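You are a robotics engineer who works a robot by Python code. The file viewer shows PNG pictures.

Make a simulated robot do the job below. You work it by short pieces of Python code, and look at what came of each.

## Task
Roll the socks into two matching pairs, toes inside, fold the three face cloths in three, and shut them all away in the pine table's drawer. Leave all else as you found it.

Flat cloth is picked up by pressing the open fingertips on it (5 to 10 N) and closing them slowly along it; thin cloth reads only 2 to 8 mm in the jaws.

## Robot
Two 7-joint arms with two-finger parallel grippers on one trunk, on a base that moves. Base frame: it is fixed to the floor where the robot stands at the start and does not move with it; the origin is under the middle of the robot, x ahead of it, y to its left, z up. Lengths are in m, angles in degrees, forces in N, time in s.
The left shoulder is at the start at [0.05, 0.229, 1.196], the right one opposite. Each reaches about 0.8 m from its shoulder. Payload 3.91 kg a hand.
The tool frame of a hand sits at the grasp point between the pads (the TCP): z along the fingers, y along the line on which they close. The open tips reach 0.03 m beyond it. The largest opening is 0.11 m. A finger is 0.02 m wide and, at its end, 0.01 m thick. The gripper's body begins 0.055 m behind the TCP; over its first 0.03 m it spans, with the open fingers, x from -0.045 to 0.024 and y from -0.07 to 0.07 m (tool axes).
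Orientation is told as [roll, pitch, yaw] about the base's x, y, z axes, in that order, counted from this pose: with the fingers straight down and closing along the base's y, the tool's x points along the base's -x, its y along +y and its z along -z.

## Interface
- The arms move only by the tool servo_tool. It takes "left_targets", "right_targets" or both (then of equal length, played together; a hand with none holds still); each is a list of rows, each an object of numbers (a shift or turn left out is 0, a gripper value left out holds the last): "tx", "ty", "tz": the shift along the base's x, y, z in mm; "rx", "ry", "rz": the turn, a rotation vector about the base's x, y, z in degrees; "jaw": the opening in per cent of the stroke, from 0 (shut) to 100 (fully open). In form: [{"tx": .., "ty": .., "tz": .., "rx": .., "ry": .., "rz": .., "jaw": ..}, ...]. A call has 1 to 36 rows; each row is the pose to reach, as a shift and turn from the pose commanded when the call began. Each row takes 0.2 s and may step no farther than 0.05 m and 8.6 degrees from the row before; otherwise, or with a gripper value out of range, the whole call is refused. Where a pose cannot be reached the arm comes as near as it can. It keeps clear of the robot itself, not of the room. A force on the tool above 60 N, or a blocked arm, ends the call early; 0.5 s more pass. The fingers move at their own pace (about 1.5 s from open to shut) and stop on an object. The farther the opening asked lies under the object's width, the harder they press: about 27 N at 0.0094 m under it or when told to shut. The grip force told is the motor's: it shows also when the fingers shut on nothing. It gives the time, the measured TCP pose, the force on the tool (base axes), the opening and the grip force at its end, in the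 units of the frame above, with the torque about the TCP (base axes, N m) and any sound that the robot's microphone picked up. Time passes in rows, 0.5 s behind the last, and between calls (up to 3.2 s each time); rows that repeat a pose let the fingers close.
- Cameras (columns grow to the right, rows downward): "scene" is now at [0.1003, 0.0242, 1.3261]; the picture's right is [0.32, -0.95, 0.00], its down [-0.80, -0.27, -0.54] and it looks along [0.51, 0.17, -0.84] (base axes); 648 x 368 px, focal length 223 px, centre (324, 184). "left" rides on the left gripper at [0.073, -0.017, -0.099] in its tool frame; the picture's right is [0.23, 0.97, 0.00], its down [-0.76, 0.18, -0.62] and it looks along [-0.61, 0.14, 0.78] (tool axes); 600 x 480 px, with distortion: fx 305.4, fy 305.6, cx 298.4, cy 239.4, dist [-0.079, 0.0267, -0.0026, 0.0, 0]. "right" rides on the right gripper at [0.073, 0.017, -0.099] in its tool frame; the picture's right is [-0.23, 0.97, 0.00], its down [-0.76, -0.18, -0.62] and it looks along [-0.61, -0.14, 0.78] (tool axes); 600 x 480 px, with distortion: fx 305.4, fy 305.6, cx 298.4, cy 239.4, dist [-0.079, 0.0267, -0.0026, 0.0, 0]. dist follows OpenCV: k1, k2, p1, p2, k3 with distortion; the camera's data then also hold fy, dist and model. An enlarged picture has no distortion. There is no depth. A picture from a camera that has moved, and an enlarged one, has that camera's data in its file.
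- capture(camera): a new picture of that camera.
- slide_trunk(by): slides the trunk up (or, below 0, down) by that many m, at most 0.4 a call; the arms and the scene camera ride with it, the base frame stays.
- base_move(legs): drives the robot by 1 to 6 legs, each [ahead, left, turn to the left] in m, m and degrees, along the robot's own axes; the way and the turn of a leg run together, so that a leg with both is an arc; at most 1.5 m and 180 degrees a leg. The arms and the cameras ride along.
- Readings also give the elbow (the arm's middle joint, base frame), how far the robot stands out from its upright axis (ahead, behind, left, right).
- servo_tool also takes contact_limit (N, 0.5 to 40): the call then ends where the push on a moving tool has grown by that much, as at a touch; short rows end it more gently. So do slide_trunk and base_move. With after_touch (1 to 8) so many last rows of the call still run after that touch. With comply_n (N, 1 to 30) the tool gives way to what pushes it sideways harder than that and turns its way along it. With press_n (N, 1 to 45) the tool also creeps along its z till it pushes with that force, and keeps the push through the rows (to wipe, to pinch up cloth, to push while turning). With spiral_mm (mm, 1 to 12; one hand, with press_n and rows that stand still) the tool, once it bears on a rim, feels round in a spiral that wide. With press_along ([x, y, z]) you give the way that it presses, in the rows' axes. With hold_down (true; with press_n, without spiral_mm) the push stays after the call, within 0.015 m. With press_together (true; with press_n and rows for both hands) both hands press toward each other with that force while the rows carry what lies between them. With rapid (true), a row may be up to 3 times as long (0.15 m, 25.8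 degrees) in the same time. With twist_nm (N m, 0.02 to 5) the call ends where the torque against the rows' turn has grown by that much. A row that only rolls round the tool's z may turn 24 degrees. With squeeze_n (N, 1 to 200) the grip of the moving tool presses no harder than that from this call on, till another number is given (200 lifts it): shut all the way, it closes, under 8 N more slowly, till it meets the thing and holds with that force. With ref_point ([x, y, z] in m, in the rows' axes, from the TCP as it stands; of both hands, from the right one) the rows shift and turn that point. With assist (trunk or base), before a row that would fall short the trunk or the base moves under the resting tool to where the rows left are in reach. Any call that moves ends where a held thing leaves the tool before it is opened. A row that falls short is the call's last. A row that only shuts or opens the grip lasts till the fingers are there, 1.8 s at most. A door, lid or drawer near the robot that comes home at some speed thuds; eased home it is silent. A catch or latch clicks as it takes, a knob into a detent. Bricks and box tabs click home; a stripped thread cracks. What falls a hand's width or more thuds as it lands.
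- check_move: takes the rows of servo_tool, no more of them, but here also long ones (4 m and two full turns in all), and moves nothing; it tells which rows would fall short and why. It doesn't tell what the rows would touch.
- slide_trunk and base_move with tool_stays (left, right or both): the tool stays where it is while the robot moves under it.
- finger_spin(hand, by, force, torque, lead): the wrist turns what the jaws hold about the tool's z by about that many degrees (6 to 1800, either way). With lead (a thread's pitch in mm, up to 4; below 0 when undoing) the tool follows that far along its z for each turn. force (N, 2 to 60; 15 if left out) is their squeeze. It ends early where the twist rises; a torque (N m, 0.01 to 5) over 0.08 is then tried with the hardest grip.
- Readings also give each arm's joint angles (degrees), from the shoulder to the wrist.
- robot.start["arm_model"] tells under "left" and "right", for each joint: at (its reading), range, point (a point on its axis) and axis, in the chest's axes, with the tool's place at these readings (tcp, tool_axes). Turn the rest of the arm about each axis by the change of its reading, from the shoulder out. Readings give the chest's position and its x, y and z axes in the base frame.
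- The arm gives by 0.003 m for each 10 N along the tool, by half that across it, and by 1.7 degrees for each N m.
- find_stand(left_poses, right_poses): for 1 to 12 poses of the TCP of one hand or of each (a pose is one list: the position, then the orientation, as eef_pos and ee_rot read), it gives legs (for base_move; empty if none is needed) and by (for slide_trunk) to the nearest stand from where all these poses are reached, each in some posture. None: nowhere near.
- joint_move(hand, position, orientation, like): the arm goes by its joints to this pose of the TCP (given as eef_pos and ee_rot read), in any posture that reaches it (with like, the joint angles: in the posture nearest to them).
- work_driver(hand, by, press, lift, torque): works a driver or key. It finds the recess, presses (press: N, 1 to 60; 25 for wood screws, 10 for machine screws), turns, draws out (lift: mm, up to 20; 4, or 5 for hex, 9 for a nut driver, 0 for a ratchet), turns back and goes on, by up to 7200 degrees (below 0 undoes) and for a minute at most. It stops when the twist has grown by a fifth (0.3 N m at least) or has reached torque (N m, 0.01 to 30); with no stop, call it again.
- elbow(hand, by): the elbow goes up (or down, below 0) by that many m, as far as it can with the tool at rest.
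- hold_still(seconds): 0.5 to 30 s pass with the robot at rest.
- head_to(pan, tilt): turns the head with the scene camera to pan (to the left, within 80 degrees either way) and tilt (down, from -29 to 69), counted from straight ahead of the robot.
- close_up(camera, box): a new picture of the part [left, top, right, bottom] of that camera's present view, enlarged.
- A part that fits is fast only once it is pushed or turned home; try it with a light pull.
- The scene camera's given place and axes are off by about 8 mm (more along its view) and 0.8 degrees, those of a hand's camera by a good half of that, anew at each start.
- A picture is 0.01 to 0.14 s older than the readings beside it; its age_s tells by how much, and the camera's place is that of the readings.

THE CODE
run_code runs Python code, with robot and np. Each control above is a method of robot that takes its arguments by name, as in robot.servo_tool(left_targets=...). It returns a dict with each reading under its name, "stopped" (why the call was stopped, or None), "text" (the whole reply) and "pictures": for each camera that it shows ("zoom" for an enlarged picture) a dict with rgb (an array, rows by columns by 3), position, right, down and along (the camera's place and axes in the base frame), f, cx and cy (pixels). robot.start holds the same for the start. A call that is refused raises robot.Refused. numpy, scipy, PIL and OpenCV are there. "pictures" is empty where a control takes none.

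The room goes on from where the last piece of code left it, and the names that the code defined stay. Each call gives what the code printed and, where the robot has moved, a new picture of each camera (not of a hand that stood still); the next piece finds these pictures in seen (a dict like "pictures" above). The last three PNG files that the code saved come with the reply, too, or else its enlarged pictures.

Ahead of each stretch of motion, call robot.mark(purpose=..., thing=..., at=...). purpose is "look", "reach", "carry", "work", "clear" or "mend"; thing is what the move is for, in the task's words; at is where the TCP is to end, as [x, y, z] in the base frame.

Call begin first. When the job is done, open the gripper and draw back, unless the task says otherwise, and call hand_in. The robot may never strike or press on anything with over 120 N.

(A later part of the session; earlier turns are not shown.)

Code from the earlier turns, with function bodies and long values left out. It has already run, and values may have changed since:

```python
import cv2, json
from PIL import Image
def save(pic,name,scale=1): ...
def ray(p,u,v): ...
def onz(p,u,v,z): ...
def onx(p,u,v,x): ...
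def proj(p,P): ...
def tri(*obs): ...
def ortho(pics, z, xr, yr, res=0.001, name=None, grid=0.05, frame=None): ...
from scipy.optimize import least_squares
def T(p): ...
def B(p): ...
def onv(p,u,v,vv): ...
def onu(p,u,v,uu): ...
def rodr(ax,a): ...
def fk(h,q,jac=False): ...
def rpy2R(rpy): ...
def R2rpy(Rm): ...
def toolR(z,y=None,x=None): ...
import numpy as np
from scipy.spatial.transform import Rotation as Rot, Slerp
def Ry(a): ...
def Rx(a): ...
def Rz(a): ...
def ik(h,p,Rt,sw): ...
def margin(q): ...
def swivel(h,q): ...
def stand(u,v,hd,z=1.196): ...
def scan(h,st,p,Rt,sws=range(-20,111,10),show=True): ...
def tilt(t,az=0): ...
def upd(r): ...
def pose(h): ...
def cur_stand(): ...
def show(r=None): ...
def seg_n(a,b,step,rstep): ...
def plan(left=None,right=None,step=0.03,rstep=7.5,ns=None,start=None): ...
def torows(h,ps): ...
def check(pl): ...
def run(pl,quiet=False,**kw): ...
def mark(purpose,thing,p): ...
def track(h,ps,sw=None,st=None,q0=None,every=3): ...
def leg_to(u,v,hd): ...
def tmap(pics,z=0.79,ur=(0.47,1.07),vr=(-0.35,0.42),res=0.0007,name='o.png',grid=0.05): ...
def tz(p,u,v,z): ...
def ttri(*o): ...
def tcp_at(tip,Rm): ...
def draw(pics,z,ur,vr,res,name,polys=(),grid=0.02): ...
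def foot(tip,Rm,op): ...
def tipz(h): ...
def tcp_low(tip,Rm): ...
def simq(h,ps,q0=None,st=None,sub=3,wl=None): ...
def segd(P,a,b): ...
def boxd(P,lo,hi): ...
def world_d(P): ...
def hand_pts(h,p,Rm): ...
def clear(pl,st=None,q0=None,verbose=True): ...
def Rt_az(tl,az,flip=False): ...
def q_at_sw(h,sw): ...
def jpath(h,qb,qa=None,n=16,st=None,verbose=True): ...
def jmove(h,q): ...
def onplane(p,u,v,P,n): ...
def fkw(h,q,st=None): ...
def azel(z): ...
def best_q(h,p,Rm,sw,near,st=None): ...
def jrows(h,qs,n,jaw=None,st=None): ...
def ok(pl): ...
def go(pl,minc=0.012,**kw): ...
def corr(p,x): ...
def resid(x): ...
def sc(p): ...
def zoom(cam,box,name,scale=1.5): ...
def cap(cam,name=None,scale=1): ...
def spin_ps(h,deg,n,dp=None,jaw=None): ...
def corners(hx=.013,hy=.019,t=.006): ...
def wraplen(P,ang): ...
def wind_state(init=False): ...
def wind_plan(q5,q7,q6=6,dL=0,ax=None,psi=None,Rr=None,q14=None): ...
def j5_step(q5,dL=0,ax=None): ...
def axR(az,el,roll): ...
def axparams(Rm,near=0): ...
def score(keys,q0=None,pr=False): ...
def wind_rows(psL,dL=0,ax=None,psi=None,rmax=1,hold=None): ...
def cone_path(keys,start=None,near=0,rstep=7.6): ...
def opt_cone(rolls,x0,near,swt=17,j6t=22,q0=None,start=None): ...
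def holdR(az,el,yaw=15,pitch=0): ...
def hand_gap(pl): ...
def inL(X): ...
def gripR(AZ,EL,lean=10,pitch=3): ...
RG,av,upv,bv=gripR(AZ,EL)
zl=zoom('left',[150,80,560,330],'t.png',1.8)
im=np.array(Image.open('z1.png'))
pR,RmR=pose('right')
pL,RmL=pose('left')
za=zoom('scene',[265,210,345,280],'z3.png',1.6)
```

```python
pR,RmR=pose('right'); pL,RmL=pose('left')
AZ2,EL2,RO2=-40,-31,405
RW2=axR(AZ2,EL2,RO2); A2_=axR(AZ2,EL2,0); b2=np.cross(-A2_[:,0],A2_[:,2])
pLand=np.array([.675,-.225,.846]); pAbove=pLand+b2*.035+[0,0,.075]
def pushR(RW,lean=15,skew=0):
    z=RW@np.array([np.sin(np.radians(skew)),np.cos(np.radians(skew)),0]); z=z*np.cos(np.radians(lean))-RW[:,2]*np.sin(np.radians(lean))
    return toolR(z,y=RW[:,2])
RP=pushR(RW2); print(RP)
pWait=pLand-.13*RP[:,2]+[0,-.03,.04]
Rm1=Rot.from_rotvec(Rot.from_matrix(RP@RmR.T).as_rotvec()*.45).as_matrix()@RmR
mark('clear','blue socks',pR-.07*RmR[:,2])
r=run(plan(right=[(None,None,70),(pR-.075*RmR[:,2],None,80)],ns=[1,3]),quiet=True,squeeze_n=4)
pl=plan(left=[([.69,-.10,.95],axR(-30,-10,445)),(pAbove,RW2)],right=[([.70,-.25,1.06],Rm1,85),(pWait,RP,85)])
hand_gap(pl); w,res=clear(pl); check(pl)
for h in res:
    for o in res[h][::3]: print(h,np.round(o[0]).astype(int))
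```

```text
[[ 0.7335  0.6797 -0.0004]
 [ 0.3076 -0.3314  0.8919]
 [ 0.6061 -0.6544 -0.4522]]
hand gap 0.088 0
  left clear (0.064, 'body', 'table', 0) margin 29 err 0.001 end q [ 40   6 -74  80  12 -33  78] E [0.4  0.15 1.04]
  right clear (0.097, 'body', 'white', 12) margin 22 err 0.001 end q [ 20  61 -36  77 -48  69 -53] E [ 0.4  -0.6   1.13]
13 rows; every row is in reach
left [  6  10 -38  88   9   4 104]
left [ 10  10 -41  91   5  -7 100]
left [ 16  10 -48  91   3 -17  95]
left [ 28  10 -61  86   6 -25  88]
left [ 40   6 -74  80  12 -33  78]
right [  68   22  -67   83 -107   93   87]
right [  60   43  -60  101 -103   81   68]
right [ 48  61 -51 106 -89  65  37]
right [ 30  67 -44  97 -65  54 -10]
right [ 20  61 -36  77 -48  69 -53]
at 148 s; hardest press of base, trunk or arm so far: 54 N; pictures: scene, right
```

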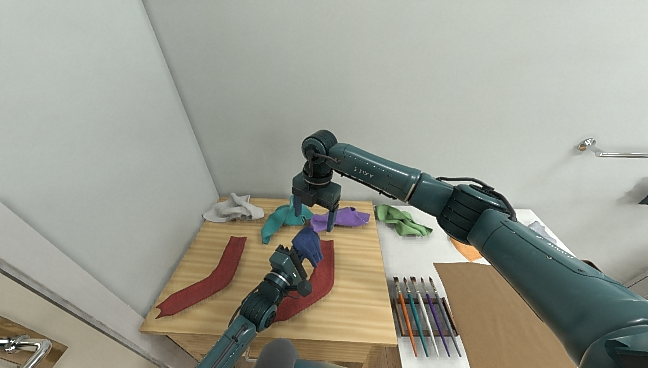

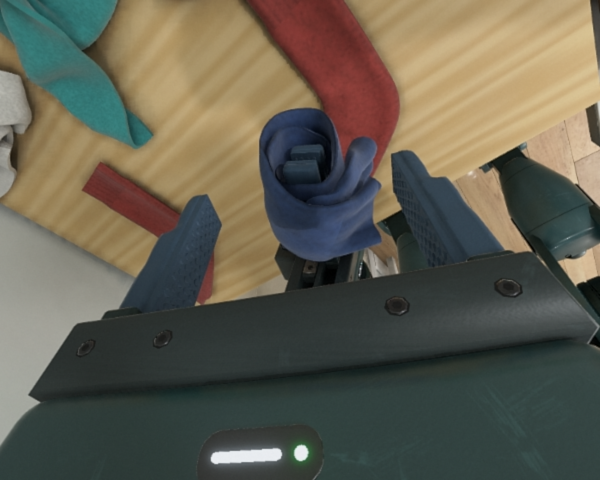

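```python
mark('carry','blue socks',pLand)
r=go(pl)
za=zoom('scene',[310,215,420,305],'z1.png',2)
```

```text
left clear (0.064, 'body', 'table', 0) margin 29 err 0.001 end q [ 40   6 -74  80  12 -33  78] E [0.4  0.15 1.04]
  right clear (0.097, 'body', 'white', 12) margin 22 err 0.001 end q [ 20  61 -36  77 -48  69 -53] E [ 0.4  -0.6   1.13]
13 rows; every row is in reach
left p [ 0.6974 -0.1979  0.9203] z [ 0.66 -0.55 -0.51] x [-0.73 -0.31 -0.6 ] open 0.0063 grip 0.0 F [-0.2 -1.3 -1.7] q [ 40   6 -74  80  12 -33  77] E [0.399 0.151 1.043] sw 48
right p [ 0.6753 -0.3714  0.9443] z [ 0.    0.89 -0.45] x [0.73 0.3  0.61] open 0.0942 grip 0.1 F [-1.1  1.2 -0.8] q [ 20  61 -37  76 -47  69 -53] E [ 0.397 -0.594  1.13 ] sw 82
t 151.1 chest [ 0.1911 -0.1304  1.2769] hd [0.2177, -0.0772, 25.6] out [0.52, 0.3, 0.31, 0.56]
  > left joints allow a turn about the tool's z of: [360.0, -70.0]
  > right joints allow a turn about the tool's z of: [240.0, -130.0]
  > hardest press of base, trunk or arm so far: 54 N
  > stops so far: 1
at 151 s; hardest press of base, trunk or arm so far: 54 N; pictures: scene, right, left, z1.png
```

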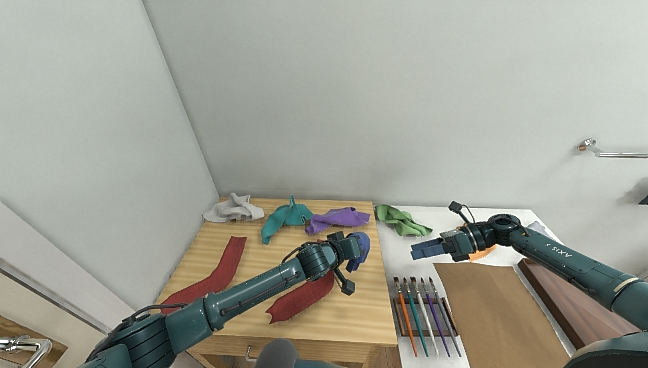

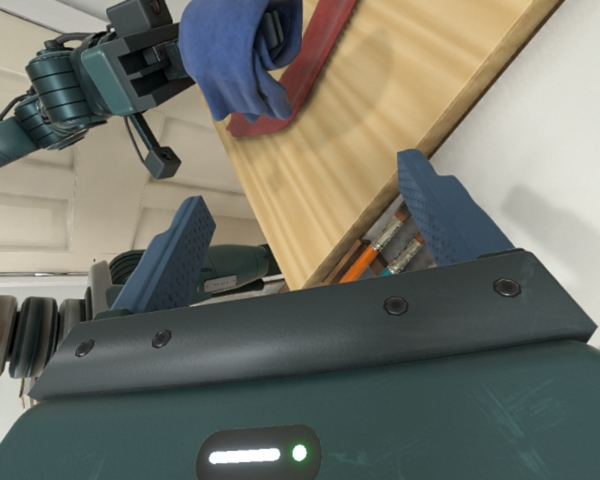

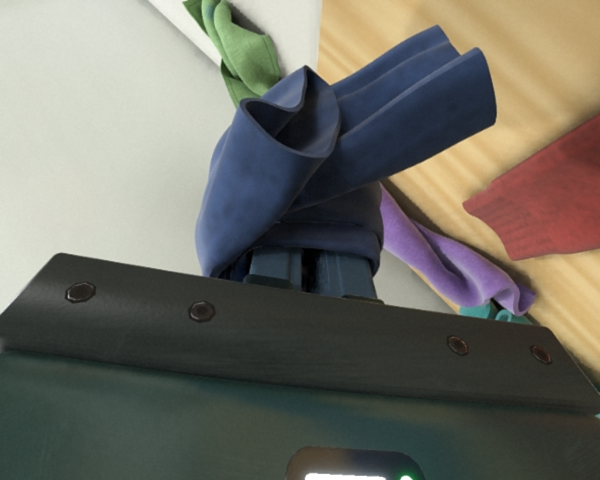

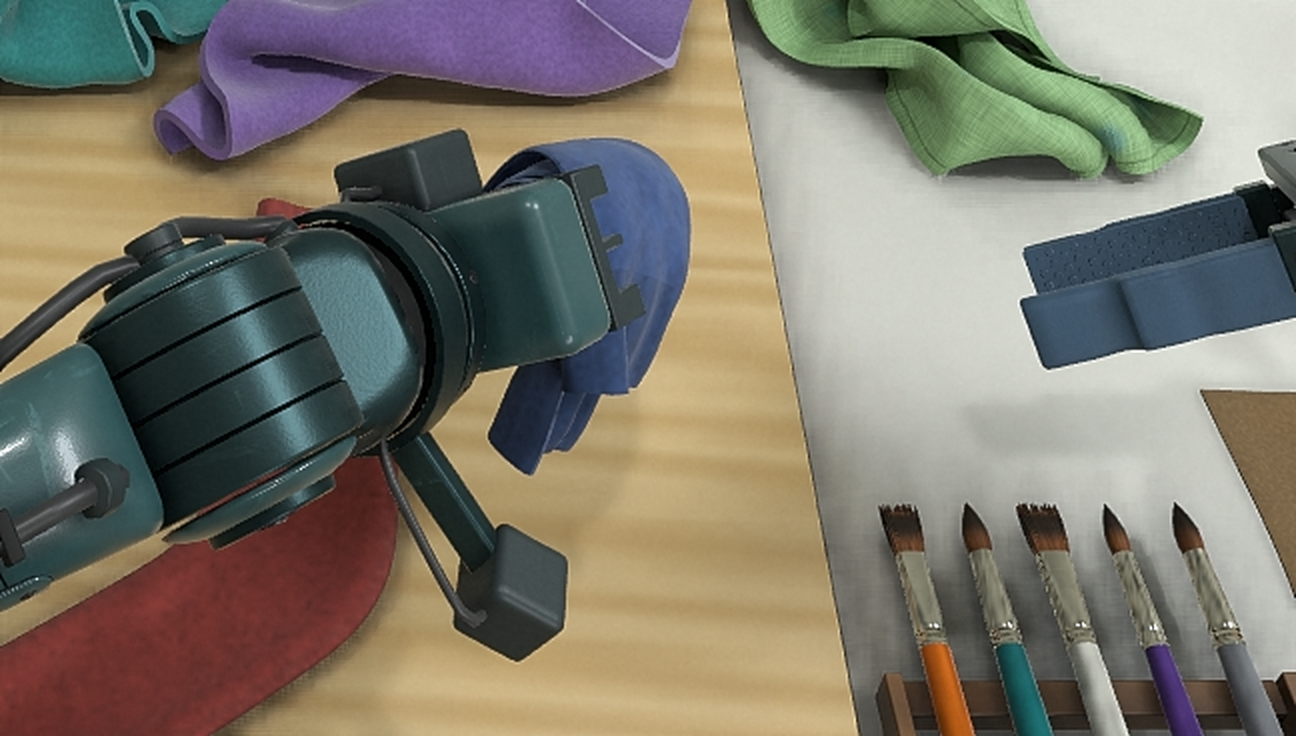

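```python
pl=plan(left=[(pAbove-[0,0,.03],RW2),(pLand+b2*.015+[0,0,.012],RW2),(pLand-b2*.012+[0,0,-.002],RW2)],step=.012)
r=go(pl,minc=.005,contact_limit=4)
za=zoom('scene',[310,215,420,305],'z1.png',2); cap('right','z2.png',1.5);
```

```text
left clear (0.014, 'body', 'table', 9) margin 21 err 0.000 end q [ 30  -2 -71  66  -2 -25  79] E [0.36 0.1  1.01]
10 rows; every row is in reach
left p [ 0.6668 -0.2345  0.8446] z [ 0.66 -0.55 -0.52] x [-0.73 -0.31 -0.6 ] open 0.0063 grip 0.1 F [ 0.  -1.8 -2. ] q [ 30  -2 -72  66  -2 -25  80] E [0.363 0.101 1.012] sw 36
right p [ 0.6753 -0.3709  0.9443] z [ 0.    0.89 -0.45] x [0.74 0.31 0.6 ] open 0.0942 grip 0.1 F [-0.9  1.  -0.5] q [ 21  61 -37  76 -47  69 -53] E [ 0.397 -0.595  1.131] sw 82
t 156.4 chest [ 0.1911 -0.1303  1.2768] hd [0.2177, -0.0772, 25.6] out [0.51, 0.3, 0.3, 0.56]
  > left joints allow a turn about the tool's z of: [350.0, -40.0]
  > hardest press of base, trunk or arm so far: 54 N
  > stops so far: 1
at 157 s; hardest press of base, trunk or arm so far: 54 N; pictures: scene, left, z1.png, z2.png
```

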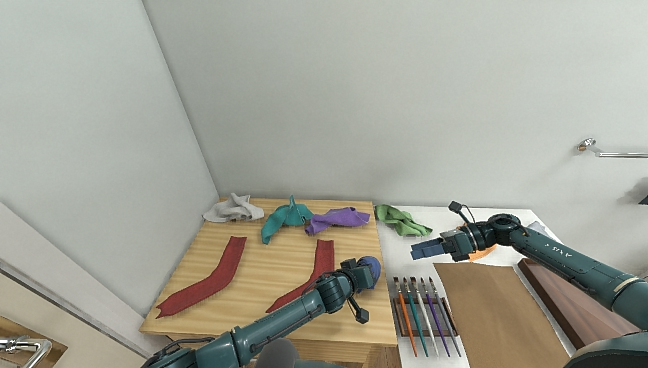

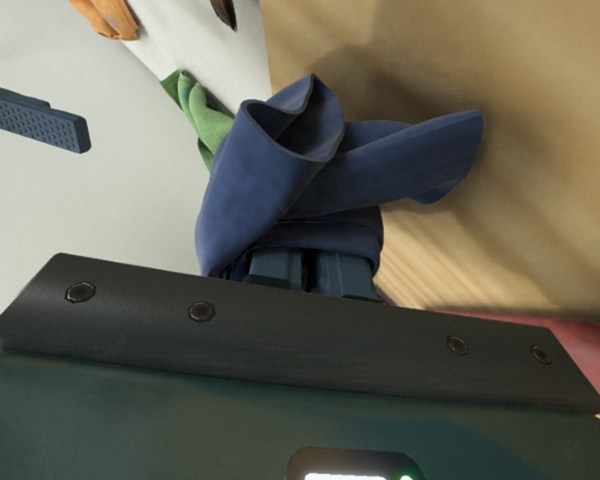

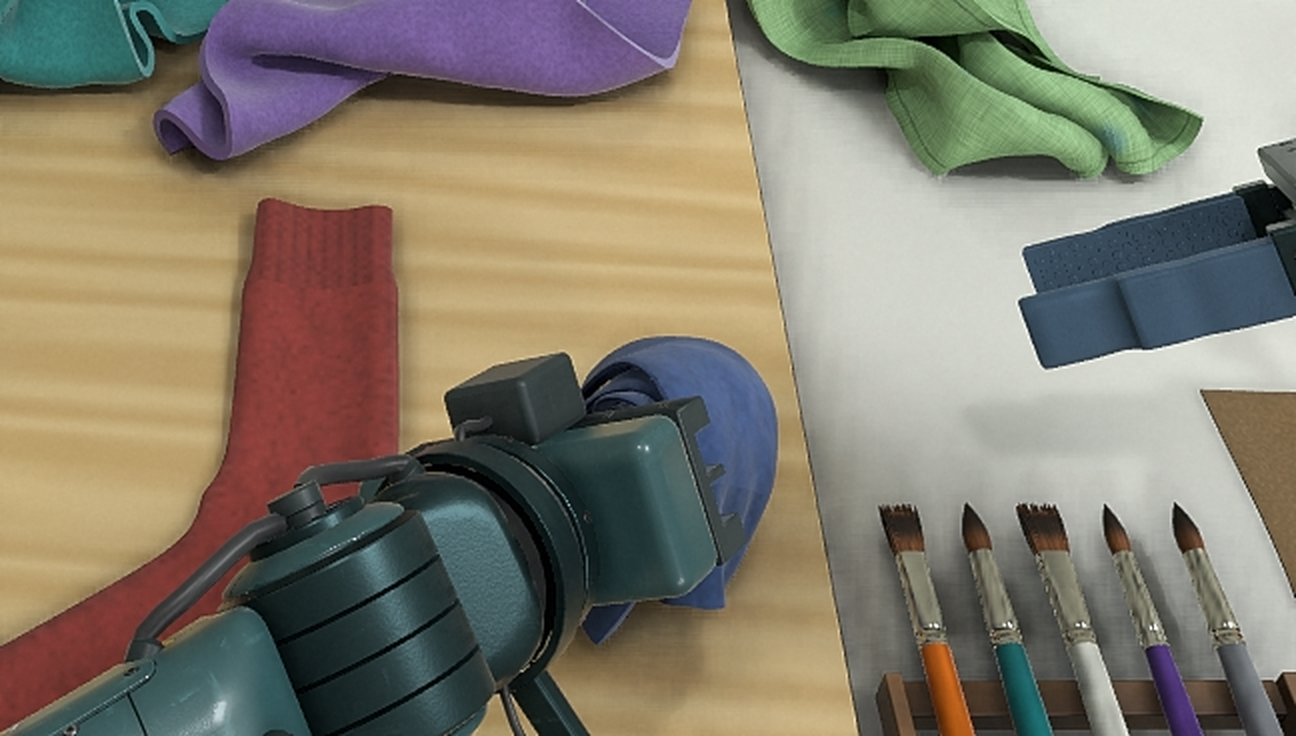

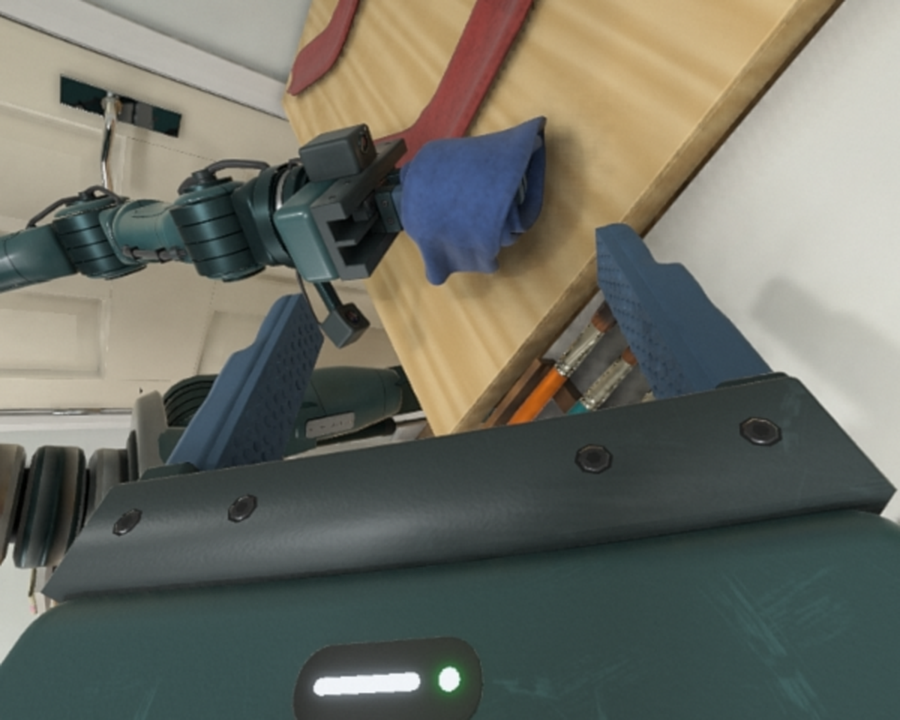

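```python
pL,RmL=pose('left')
mark('clear','blue socks',pL-.08*RmL[:,2])
r=run(plan(left=[(None,None,10.5),(pL-.012*RmL[:,2],None,10.5)],ns=[1,2]))
zoom('right',[180,40,430,240],'z2.png',1.5);
```

```text
left p [ 0.6593 -0.2273  0.8501] z [ 0.66 -0.55 -0.52] x [-0.73 -0.31 -0.6 ] open 0.0109 grip 0.0 F [ 0.1 -1.6 -1.9] q [ 29   0 -72  71  -2 -27  80] E [0.358 0.111 1.009] sw 36
right p [ 0.6753 -0.371   0.9443] z [ 0.    0.89 -0.45] x [0.74 0.31 0.6 ] open 0.0942 grip 0.0 F [-0.9  1.2 -0.5] q [ 21  61 -37  76 -47  69 -53] E [ 0.397 -0.595  1.131] sw 82
t 157.9 chest [ 0.1911 -0.1304  1.2768] hd [0.2177, -0.0772, 25.6] out [0.51, 0.3, 0.3, 0.56]
  > left joints allow a turn about the tool's z of: [350.0, -40.0]
  > hardest press of base, trunk or arm so far: 54 N
  > stops so far: 1
at 158 s; hardest press of base, trunk or arm so far: 54 N; pictures: scene, left, z2.png
```

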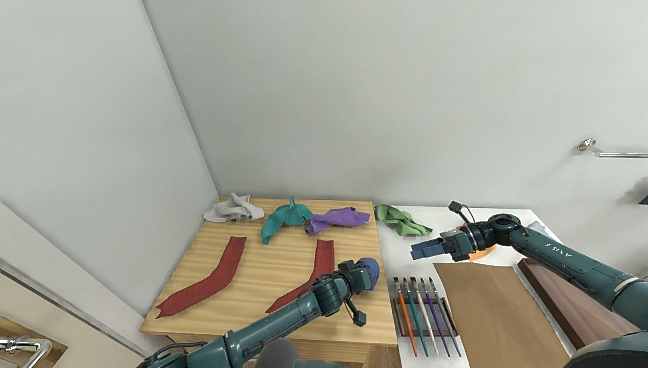

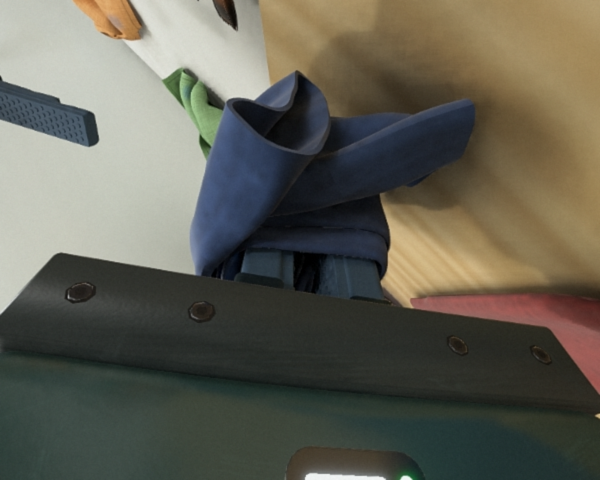

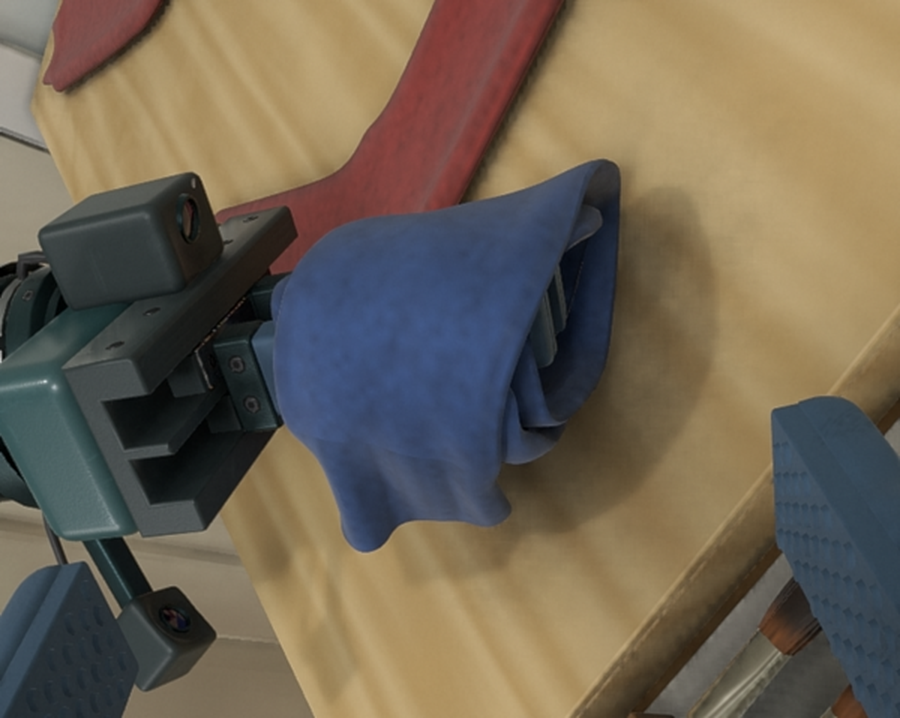

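```python
pL,RmL=pose('left')
RP=pushR(RmL,lean=12); OP=0.099
def stop_tcp(x,y,ax):
    "TCP so that the rear finger's pad tip centre is at (x,y,ax) in the left frame"
    return pL+RmL@[x,y,ax]+RP[:,1]*OP/2-.03*RP[:,2]
pl=plan(right=[(stop_tcp(-.024,-.085,-.036),RP,90)],step=.02)
pl2=plan(right=[(stop_tcp(-.024,-.085,-.036),RP,90),(stop_tcp(-.024,0.002,-.038),RP,90)],step=.02)
hand_gap({'left':[(pL,RmL,0)]*len(pl2['right']),'right':pl2['right']}); clear(pl2); check(pl2)
mark('mend','blue socks',stop_tcp(-.024,0.002,-.038))
r=go(pl)
zoom('right',[130,40,430,280],'z2.png',1.5); za=zoom('scene',[330,225,440,305],'z1.png',2)
```

```text
hand gap 0.011 8
  right clear (0.021, 'body', 'white', 8) margin 49 err 0.000 end q [ 25  43 -46  73 -60  55 -48] E [ 0.43 -0.53  1.07]
9 rows; every row is in reach
  right clear (0.073, 'body', 'white', 3) margin 49 err 0.000 end q [ 21  56 -41  82 -54  59 -48] E [ 0.4  -0.58  1.11]
4 rows; every row is in reach
left p [ 0.6593 -0.2277  0.8502] z [ 0.66 -0.55 -0.52] x [-0.73 -0.31 -0.6 ] open 0.0109 grip 0.0 F [ 0.  -1.5 -2. ] q [ 29   0 -72  71  -2 -27  80] E [0.358 0.111 1.009] sw 36
right p [ 0.6717 -0.3115  0.918 ] z [ 0.03  0.88 -0.48] x [0.74 0.31 0.6 ] open 0.1002 grip 0.1 F [-1.2  1.3 -0.5] q [ 21  56 -40  82 -54  59 -48] E [ 0.402 -0.579  1.111] sw 79
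t 159.3 chest [ 0.1911 -0.1304  1.2768] hd [0.2177, -0.0772, 25.6] out [0.51, 0.3, 0.3, 0.55]
  > right joints allow a turn about the tool's z of: [260.0, -130.0]
  > hardest press of base, trunk or arm so far: 54 N
  > stops so far: 1
at 159 s; hardest press of base, trunk or arm so far: 54 N; pictures: scene, right, z2.png, z1.png
```

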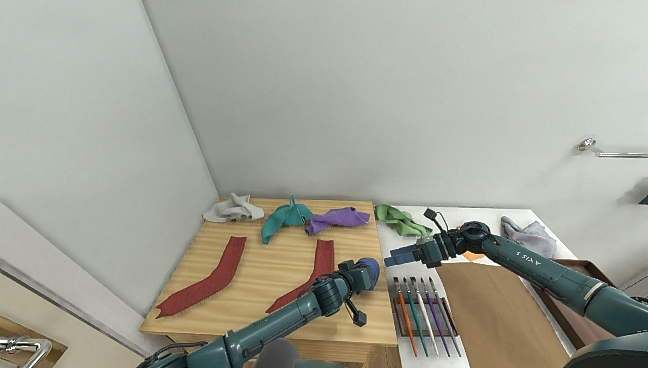

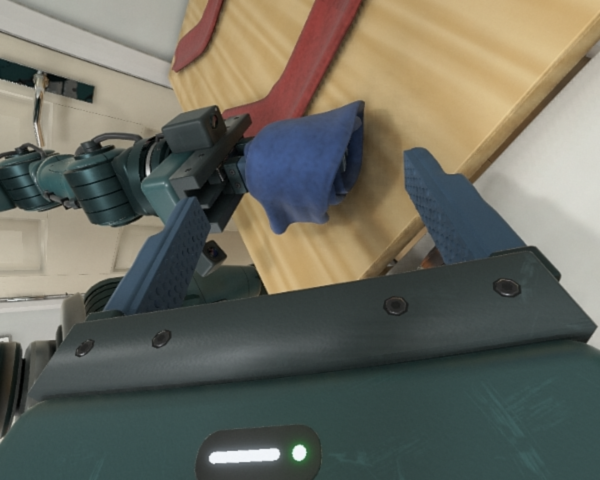

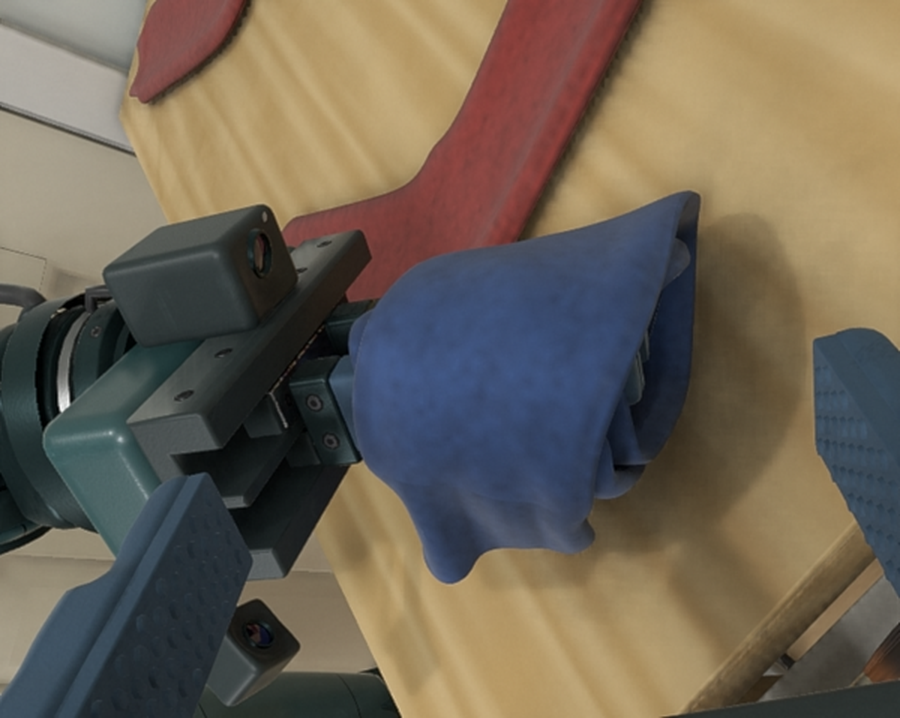

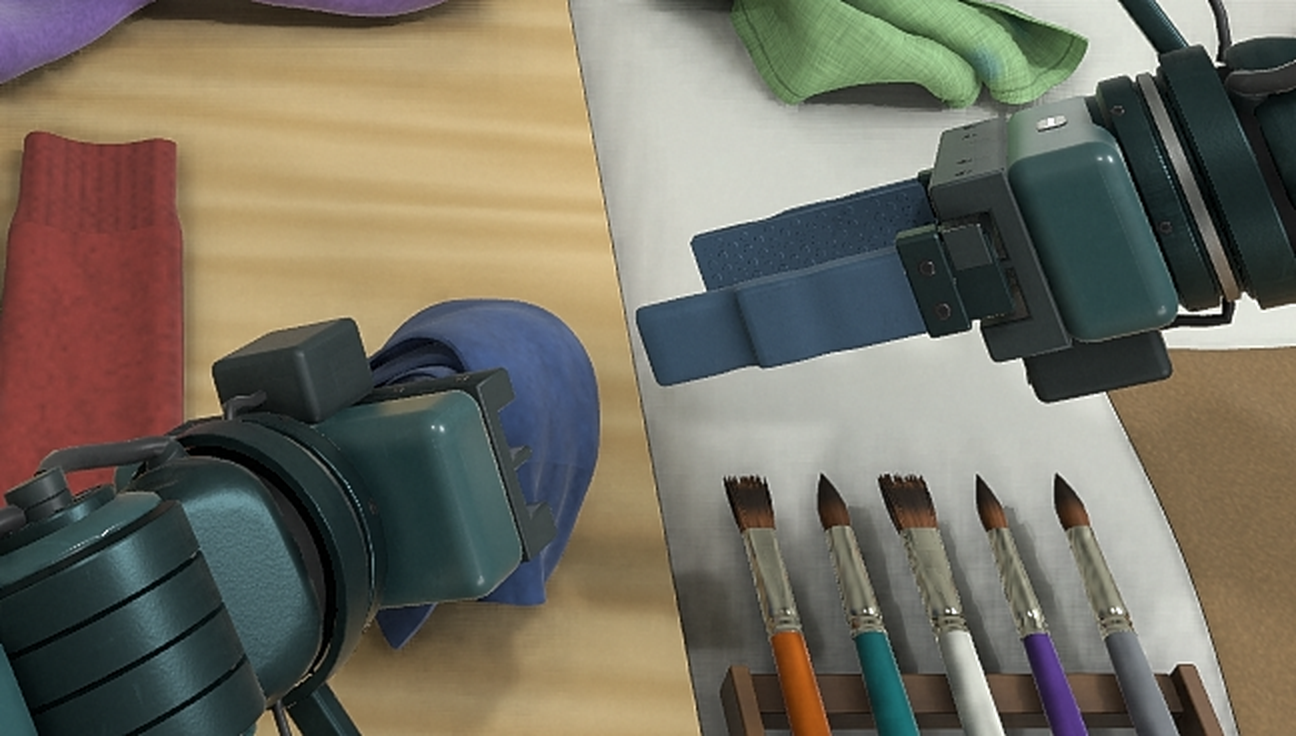

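```python
zr=zoom('right',[130,40,430,280],'z2.png',1.5); im=np.array(Image.open('z2.png'))
def dots(p,im,P,s,col=(255,255,0),line=False):
    uv=(proj(p,B(np.array(P)))*s).round().astype(np.int32)
    if line: cv2.polylines(im,[uv],True,col,1,cv2.LINE_AA)
    else:
        for a in uv: cv2.circle(im,(int(a[0]),int(a[1])),3,col,-1)
dots(zr,im,[pL+RmL@v for v in ([.024,-.07,-.055],[-.024,-.07,-.055],[-.024,.07,-.055],[.024,.07,-.055])],1.5,line=True)
dots(zr,im,[pL+RmL@v for v in ([.011,-.023,-.04],[-.011,-.023,-.04],[-.01,-.015,.03],[.01,-.015,.03])],1.5)
dots(zr,im,[pL+RmL@v for v in ([-.014,0,-.038],[-.034,0,-.038],[-.034,0,-.048],[-.014,0,-.048])],1.5,(255,0,255),True)
dots(zr,im,[pL+RmL@v for v in ([-.014,-.03,-.038],[-.034,-.03,-.038],[-.034,-.03,-.048],[-.014,-.03,-.048])],1.5,(0,255,0),True)
pR,RmR=pose('right')
dots(zr,im,[pR+RmR@v for v in ([.01,-.05,.03],[-.01,-.05,.03],[-.01,-.06,.03],[.01,-.06,.03])],1.5,(255,0,0),True)
Image.fromarray(im).save('z2.png')
```

```text
at 159 s; hardest press of base, trunk or arm so far: 54 N; pictures: z2.png
```

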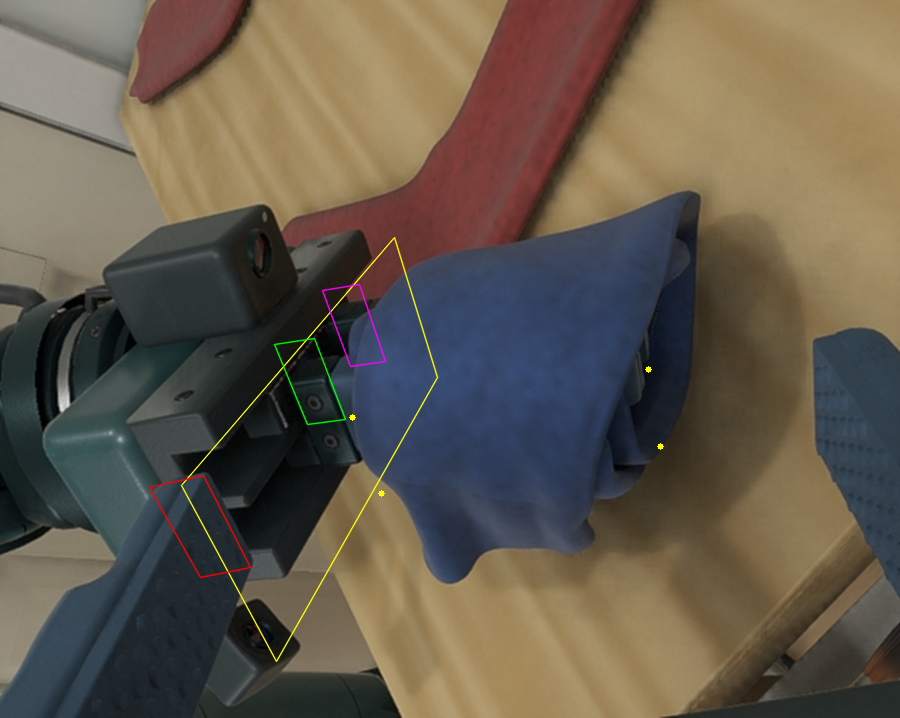

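```python
za=zoom('scene',[340,235,440,295],'z1.png',2); im=np.array(Image.open('z1.png'))
dots(za,im,[pL+RmL@v for v in ([.024,-.06,-.055],[-.024,-.06,-.055],[-.024,-.06,-.07],[.024,-.06,-.07])],2,line=True)
dots(za,im,[pL+RmL@v for v in ([.024,-.07,-.055],[-.024,-.07,-.055])],2)
dots(za,im,[pR+RmR@v for v in ([.01,-.05,.03],[-.01,-.05,.03],[-.01,-.06,.03],[.01,-.06,.03])],2,(255,0,0),True)
dots(za,im,[pR+RmR@v for v in ([.024,-.06,-.055],[-.024,-.06,-.055],[-.024,-.06,-.07],[.024,-.06,-.07])],2,(255,0,0),True)
Image.fromarray(im).save('z1.png')
zl=cap('left','z3.png',1.5); im=np.array(Image.open('z3.png'))
for s in(-1,1): dots(zl,im,[pR+RmR@v for v in ([.01,s*.05,.03],[-.01,s*.05,.03],[-.01,s*.06,.03],[.01,s*.06,.03])],1.5,(255,0,0),True)
Image.fromarray(im).save('z3.png')
```

```text
at 159 s; hardest press of base, trunk or arm so far: 54 N; pictures: z1.png, z3.png
```

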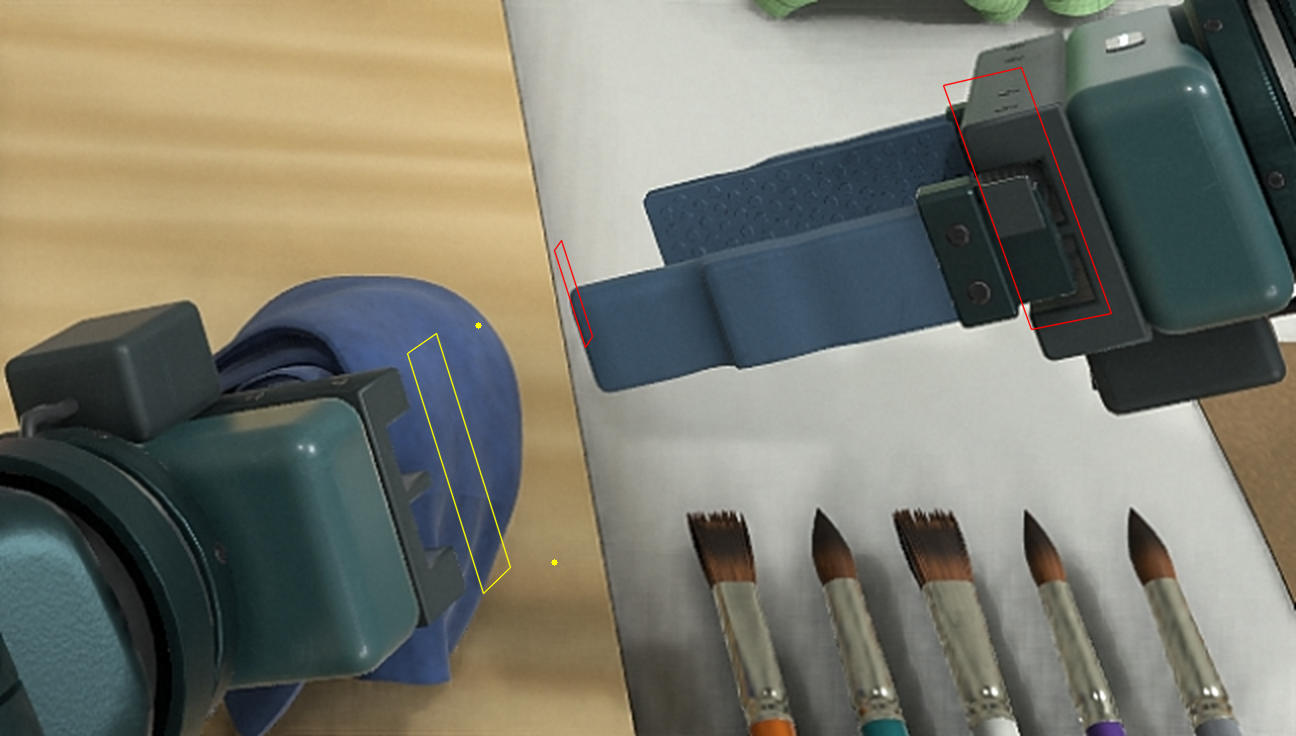

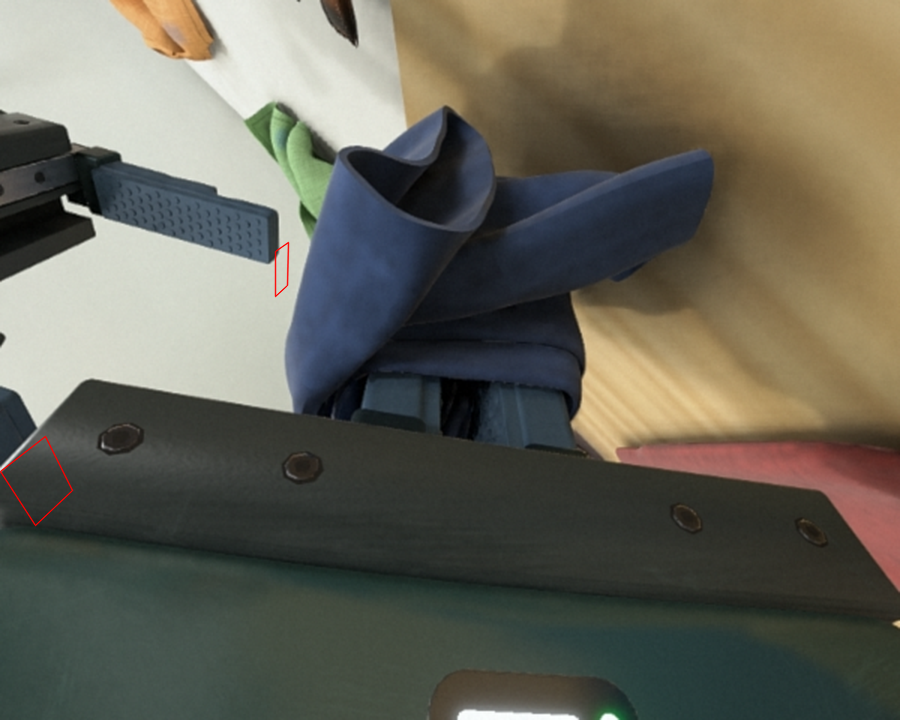

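```python
def perp(p,u,v,X):
    o,d=ray(p,u,v); e=B(X)-o; return T(e-d*(e@d))
def res(d):
    # d: true minus told place of the right hand, relative to the left
    r=list(perp(zr,347/1.5,410/1.5,pL+RmL@[0,-.023,-.039]-d))+list(perp(zl,273/1.5,236/1.5,pR+RmR@[0,.05,.03]+d)*.5)
    e1=perp(za,588/2,340/2,pR+RmR@[0,-.058,.03]+d); e2=perp(za,430/2,497/2,pL+RmL@[0,-.056,-.06]); r+=list((e1-e2)*.5)
    return np.array(r)
s=least_squares(res,np.zeros(3)); DOFF=s.x; print(DOFF,'left frame',RmL.T@DOFF,s.fun)
im=zr['rgb'].copy(); im=cv2.resize(im,None,fx=1.5,fy=1.5)
dots(zr,im,[pL+RmL@v-DOFF for v in ([.024,-.056,-.055],[-.024,-.056,-.055],[-.024,.056,-.055],[.024,.056,-.055])],1.5,line=True)
dots(zr,im,[pL+RmL@v-DOFF for v in ([.011,-.023,-.04],[-.011,-.023,-.04],[-.01,-.015,.03],[.01,-.015,.03])],1.5)
Image.fromarray(im).save('z2.png')
```

```text
[-0.0041 -0.0098 -0.0056] left frame [ 0.0094 -0.0049  0.0055] [-0.0011 -0.0004  0.0003  0.0003  0.0003  0.0019 -0.0026 -0.0011 -0.001 ]
at 159 s; hardest press of base, trunk or arm so far: 54 N; pictures: z2.png
```

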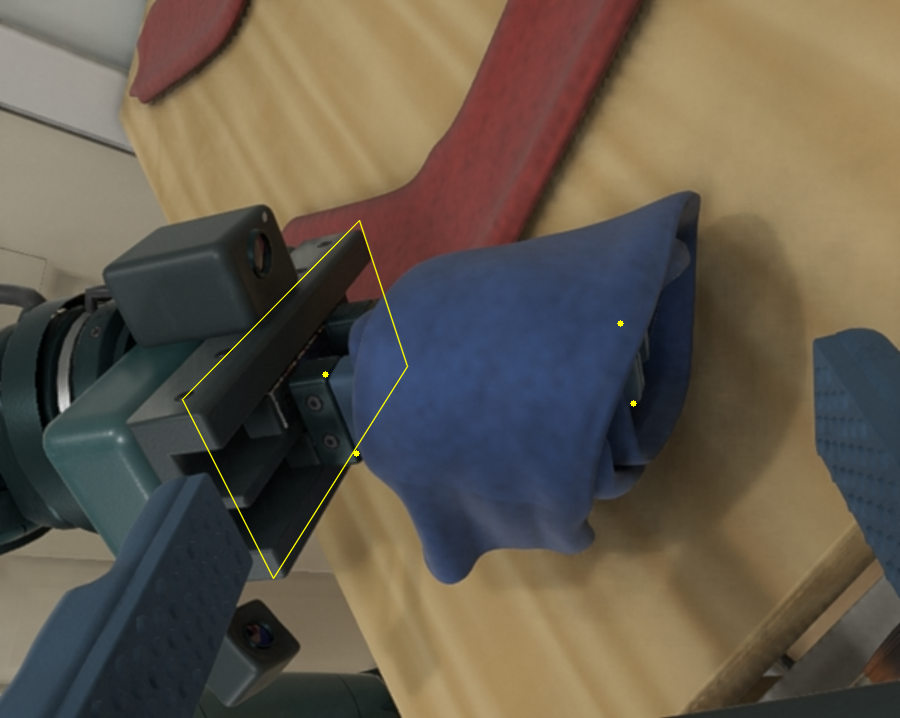

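```python
OP=.092
pl=plan(right=[(stop_tcp(-.025,-.06,-.037)-DOFF,RP,83),(stop_tcp(-.025,-.004,-.037)-DOFF,RP,83)],step=.012)
r=go(pl,minc=.005,contact_limit=3); print(tipz('right'))
zoom('right',[130,40,430,280],'z2.png',1.5); za=zoom('scene',[330,225,440,305],'z1.png',2)
```

```text
right clear (0.033, 'body', 'white', 7) margin 57 err 0.000 end q [ 26  44 -46  75 -61  54 -46] E [ 0.43 -0.53  1.07]
8 rows; every row is in reach
left p [ 0.6593 -0.2276  0.8502] z [ 0.66 -0.55 -0.52] x [-0.73 -0.31 -0.6 ] open 0.0109 grip 0.1 F [ 0.1 -1.5 -2.1] q [ 29   0 -72  71  -2 -27  80] E [0.358 0.111 1.009] sw 36
right p [ 0.6867 -0.2357  0.8778] z [ 0.03  0.88 -0.48] x [0.74 0.31 0.6 ] open 0.0901 grip 0.1 F [-1.1  1.  -0.1] q [ 26  44 -46  75 -61  54 -46] E [ 0.429 -0.529  1.073] sw 70
t 163.3 chest [ 0.1911 -0.1303  1.2768] hd [0.2177, -0.0772, 25.6] out [0.54, 0.3, 0.3, 0.5]
  > right joints allow a turn about the tool's z of: [270.0, -130.0]
  > hardest press of base, trunk or arm so far: 54 N
  > stops so far: 1
0.822315136419816
at 163 s; hardest press of base, trunk or arm so far: 54 N; pictures: scene, right, z2.png, z1.png
```

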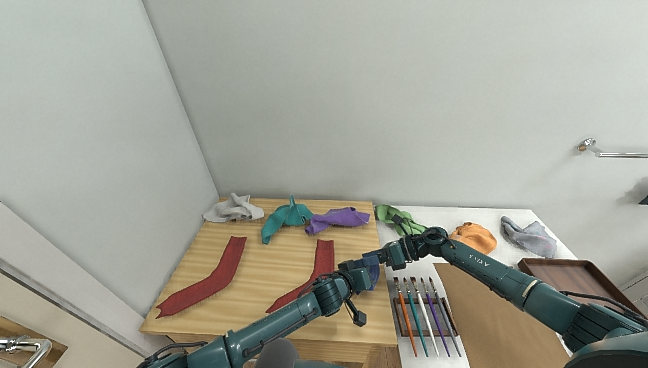

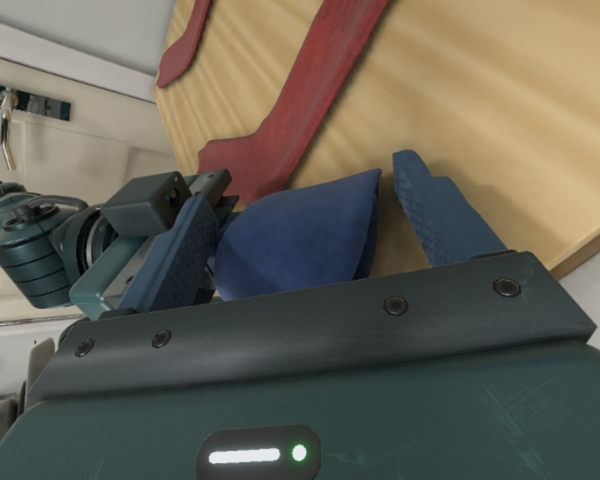

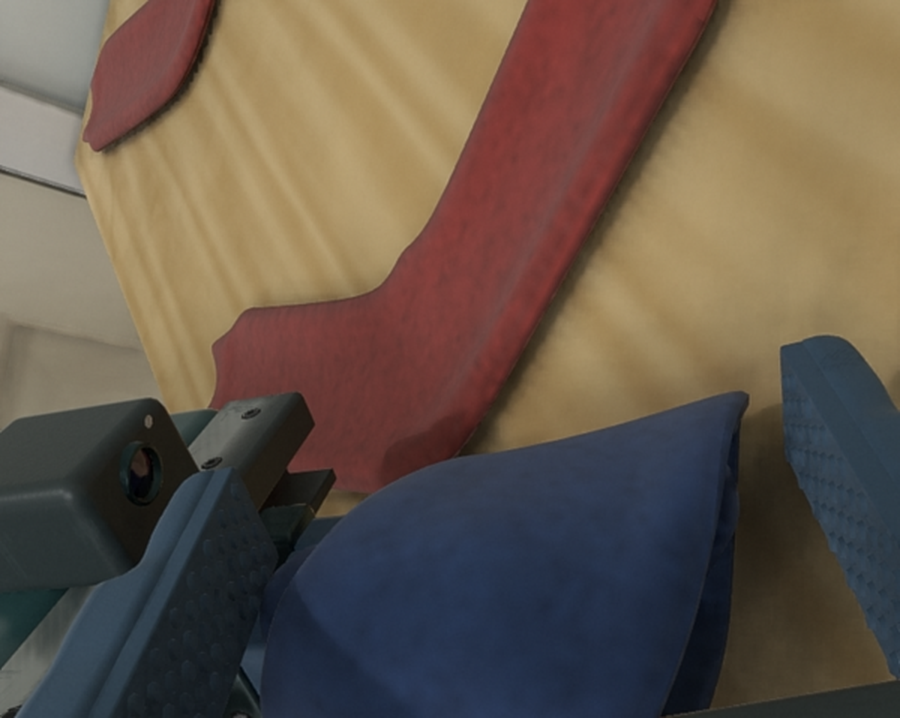

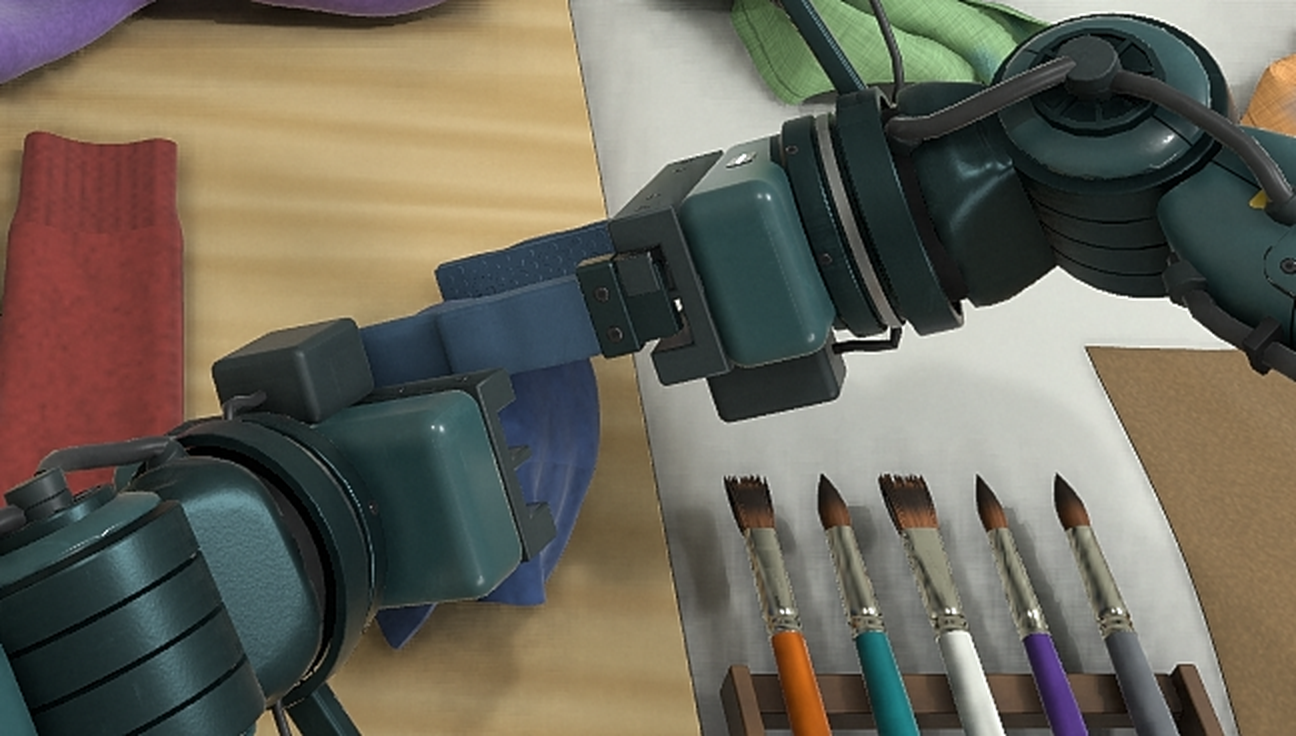

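```python
pR,RmR=pose('right'); a_=RmL[:,2]
mark('clear','blue socks',pL-.085*a_)
r=run(plan(left=[(pL-.006*a_,None,7.5),(pL-.032*a_,None,7.5)],right=[(pR+RmL@[.003,.008,0],),(None,)],step=.006),contact_limit=6)
zoom('right',[130,90,430,330],'z2.png',1.5); za=zoom('scene',[330,225,440,305],'z1.png',2)
```

```text
left p [ 0.6378 -0.2102  0.8662] z [ 0.66 -0.55 -0.52] x [-0.73 -0.31 -0.6 ] open 0.0073 grip 0.0 F [ 0.4 -2.4 -4.4] q [ 28   6 -72  81  -2 -32  81] E [0.346 0.141 1.005] sw 38
right p [ 0.6862 -0.2302  0.8714] z [ 0.03  0.87 -0.48] x [0.73 0.31 0.61] open 0.0906 grip 1.5 F [-1.1  2.   2.3] q [ 26  43 -47  74 -62  53 -46] E [ 0.43  -0.524  1.07 ] sw 69
t 165.2 chest [ 0.1911 -0.1304  1.2766] hd [0.2177, -0.0772, 25.6] out [0.54, 0.3, 0.31, 0.5]
  > left joints allow a turn about the tool's z of: [350.0, -50.0]
  > right joints allow a turn about the tool's z of: [270.0, -130.0]
  > hardest press of base, trunk or arm so far: 54 N
  > stops so far: 1
at 166 s; hardest press of base, trunk or arm so far: 54 N; pictures: scene, right, left, z2.png, z1.png
```

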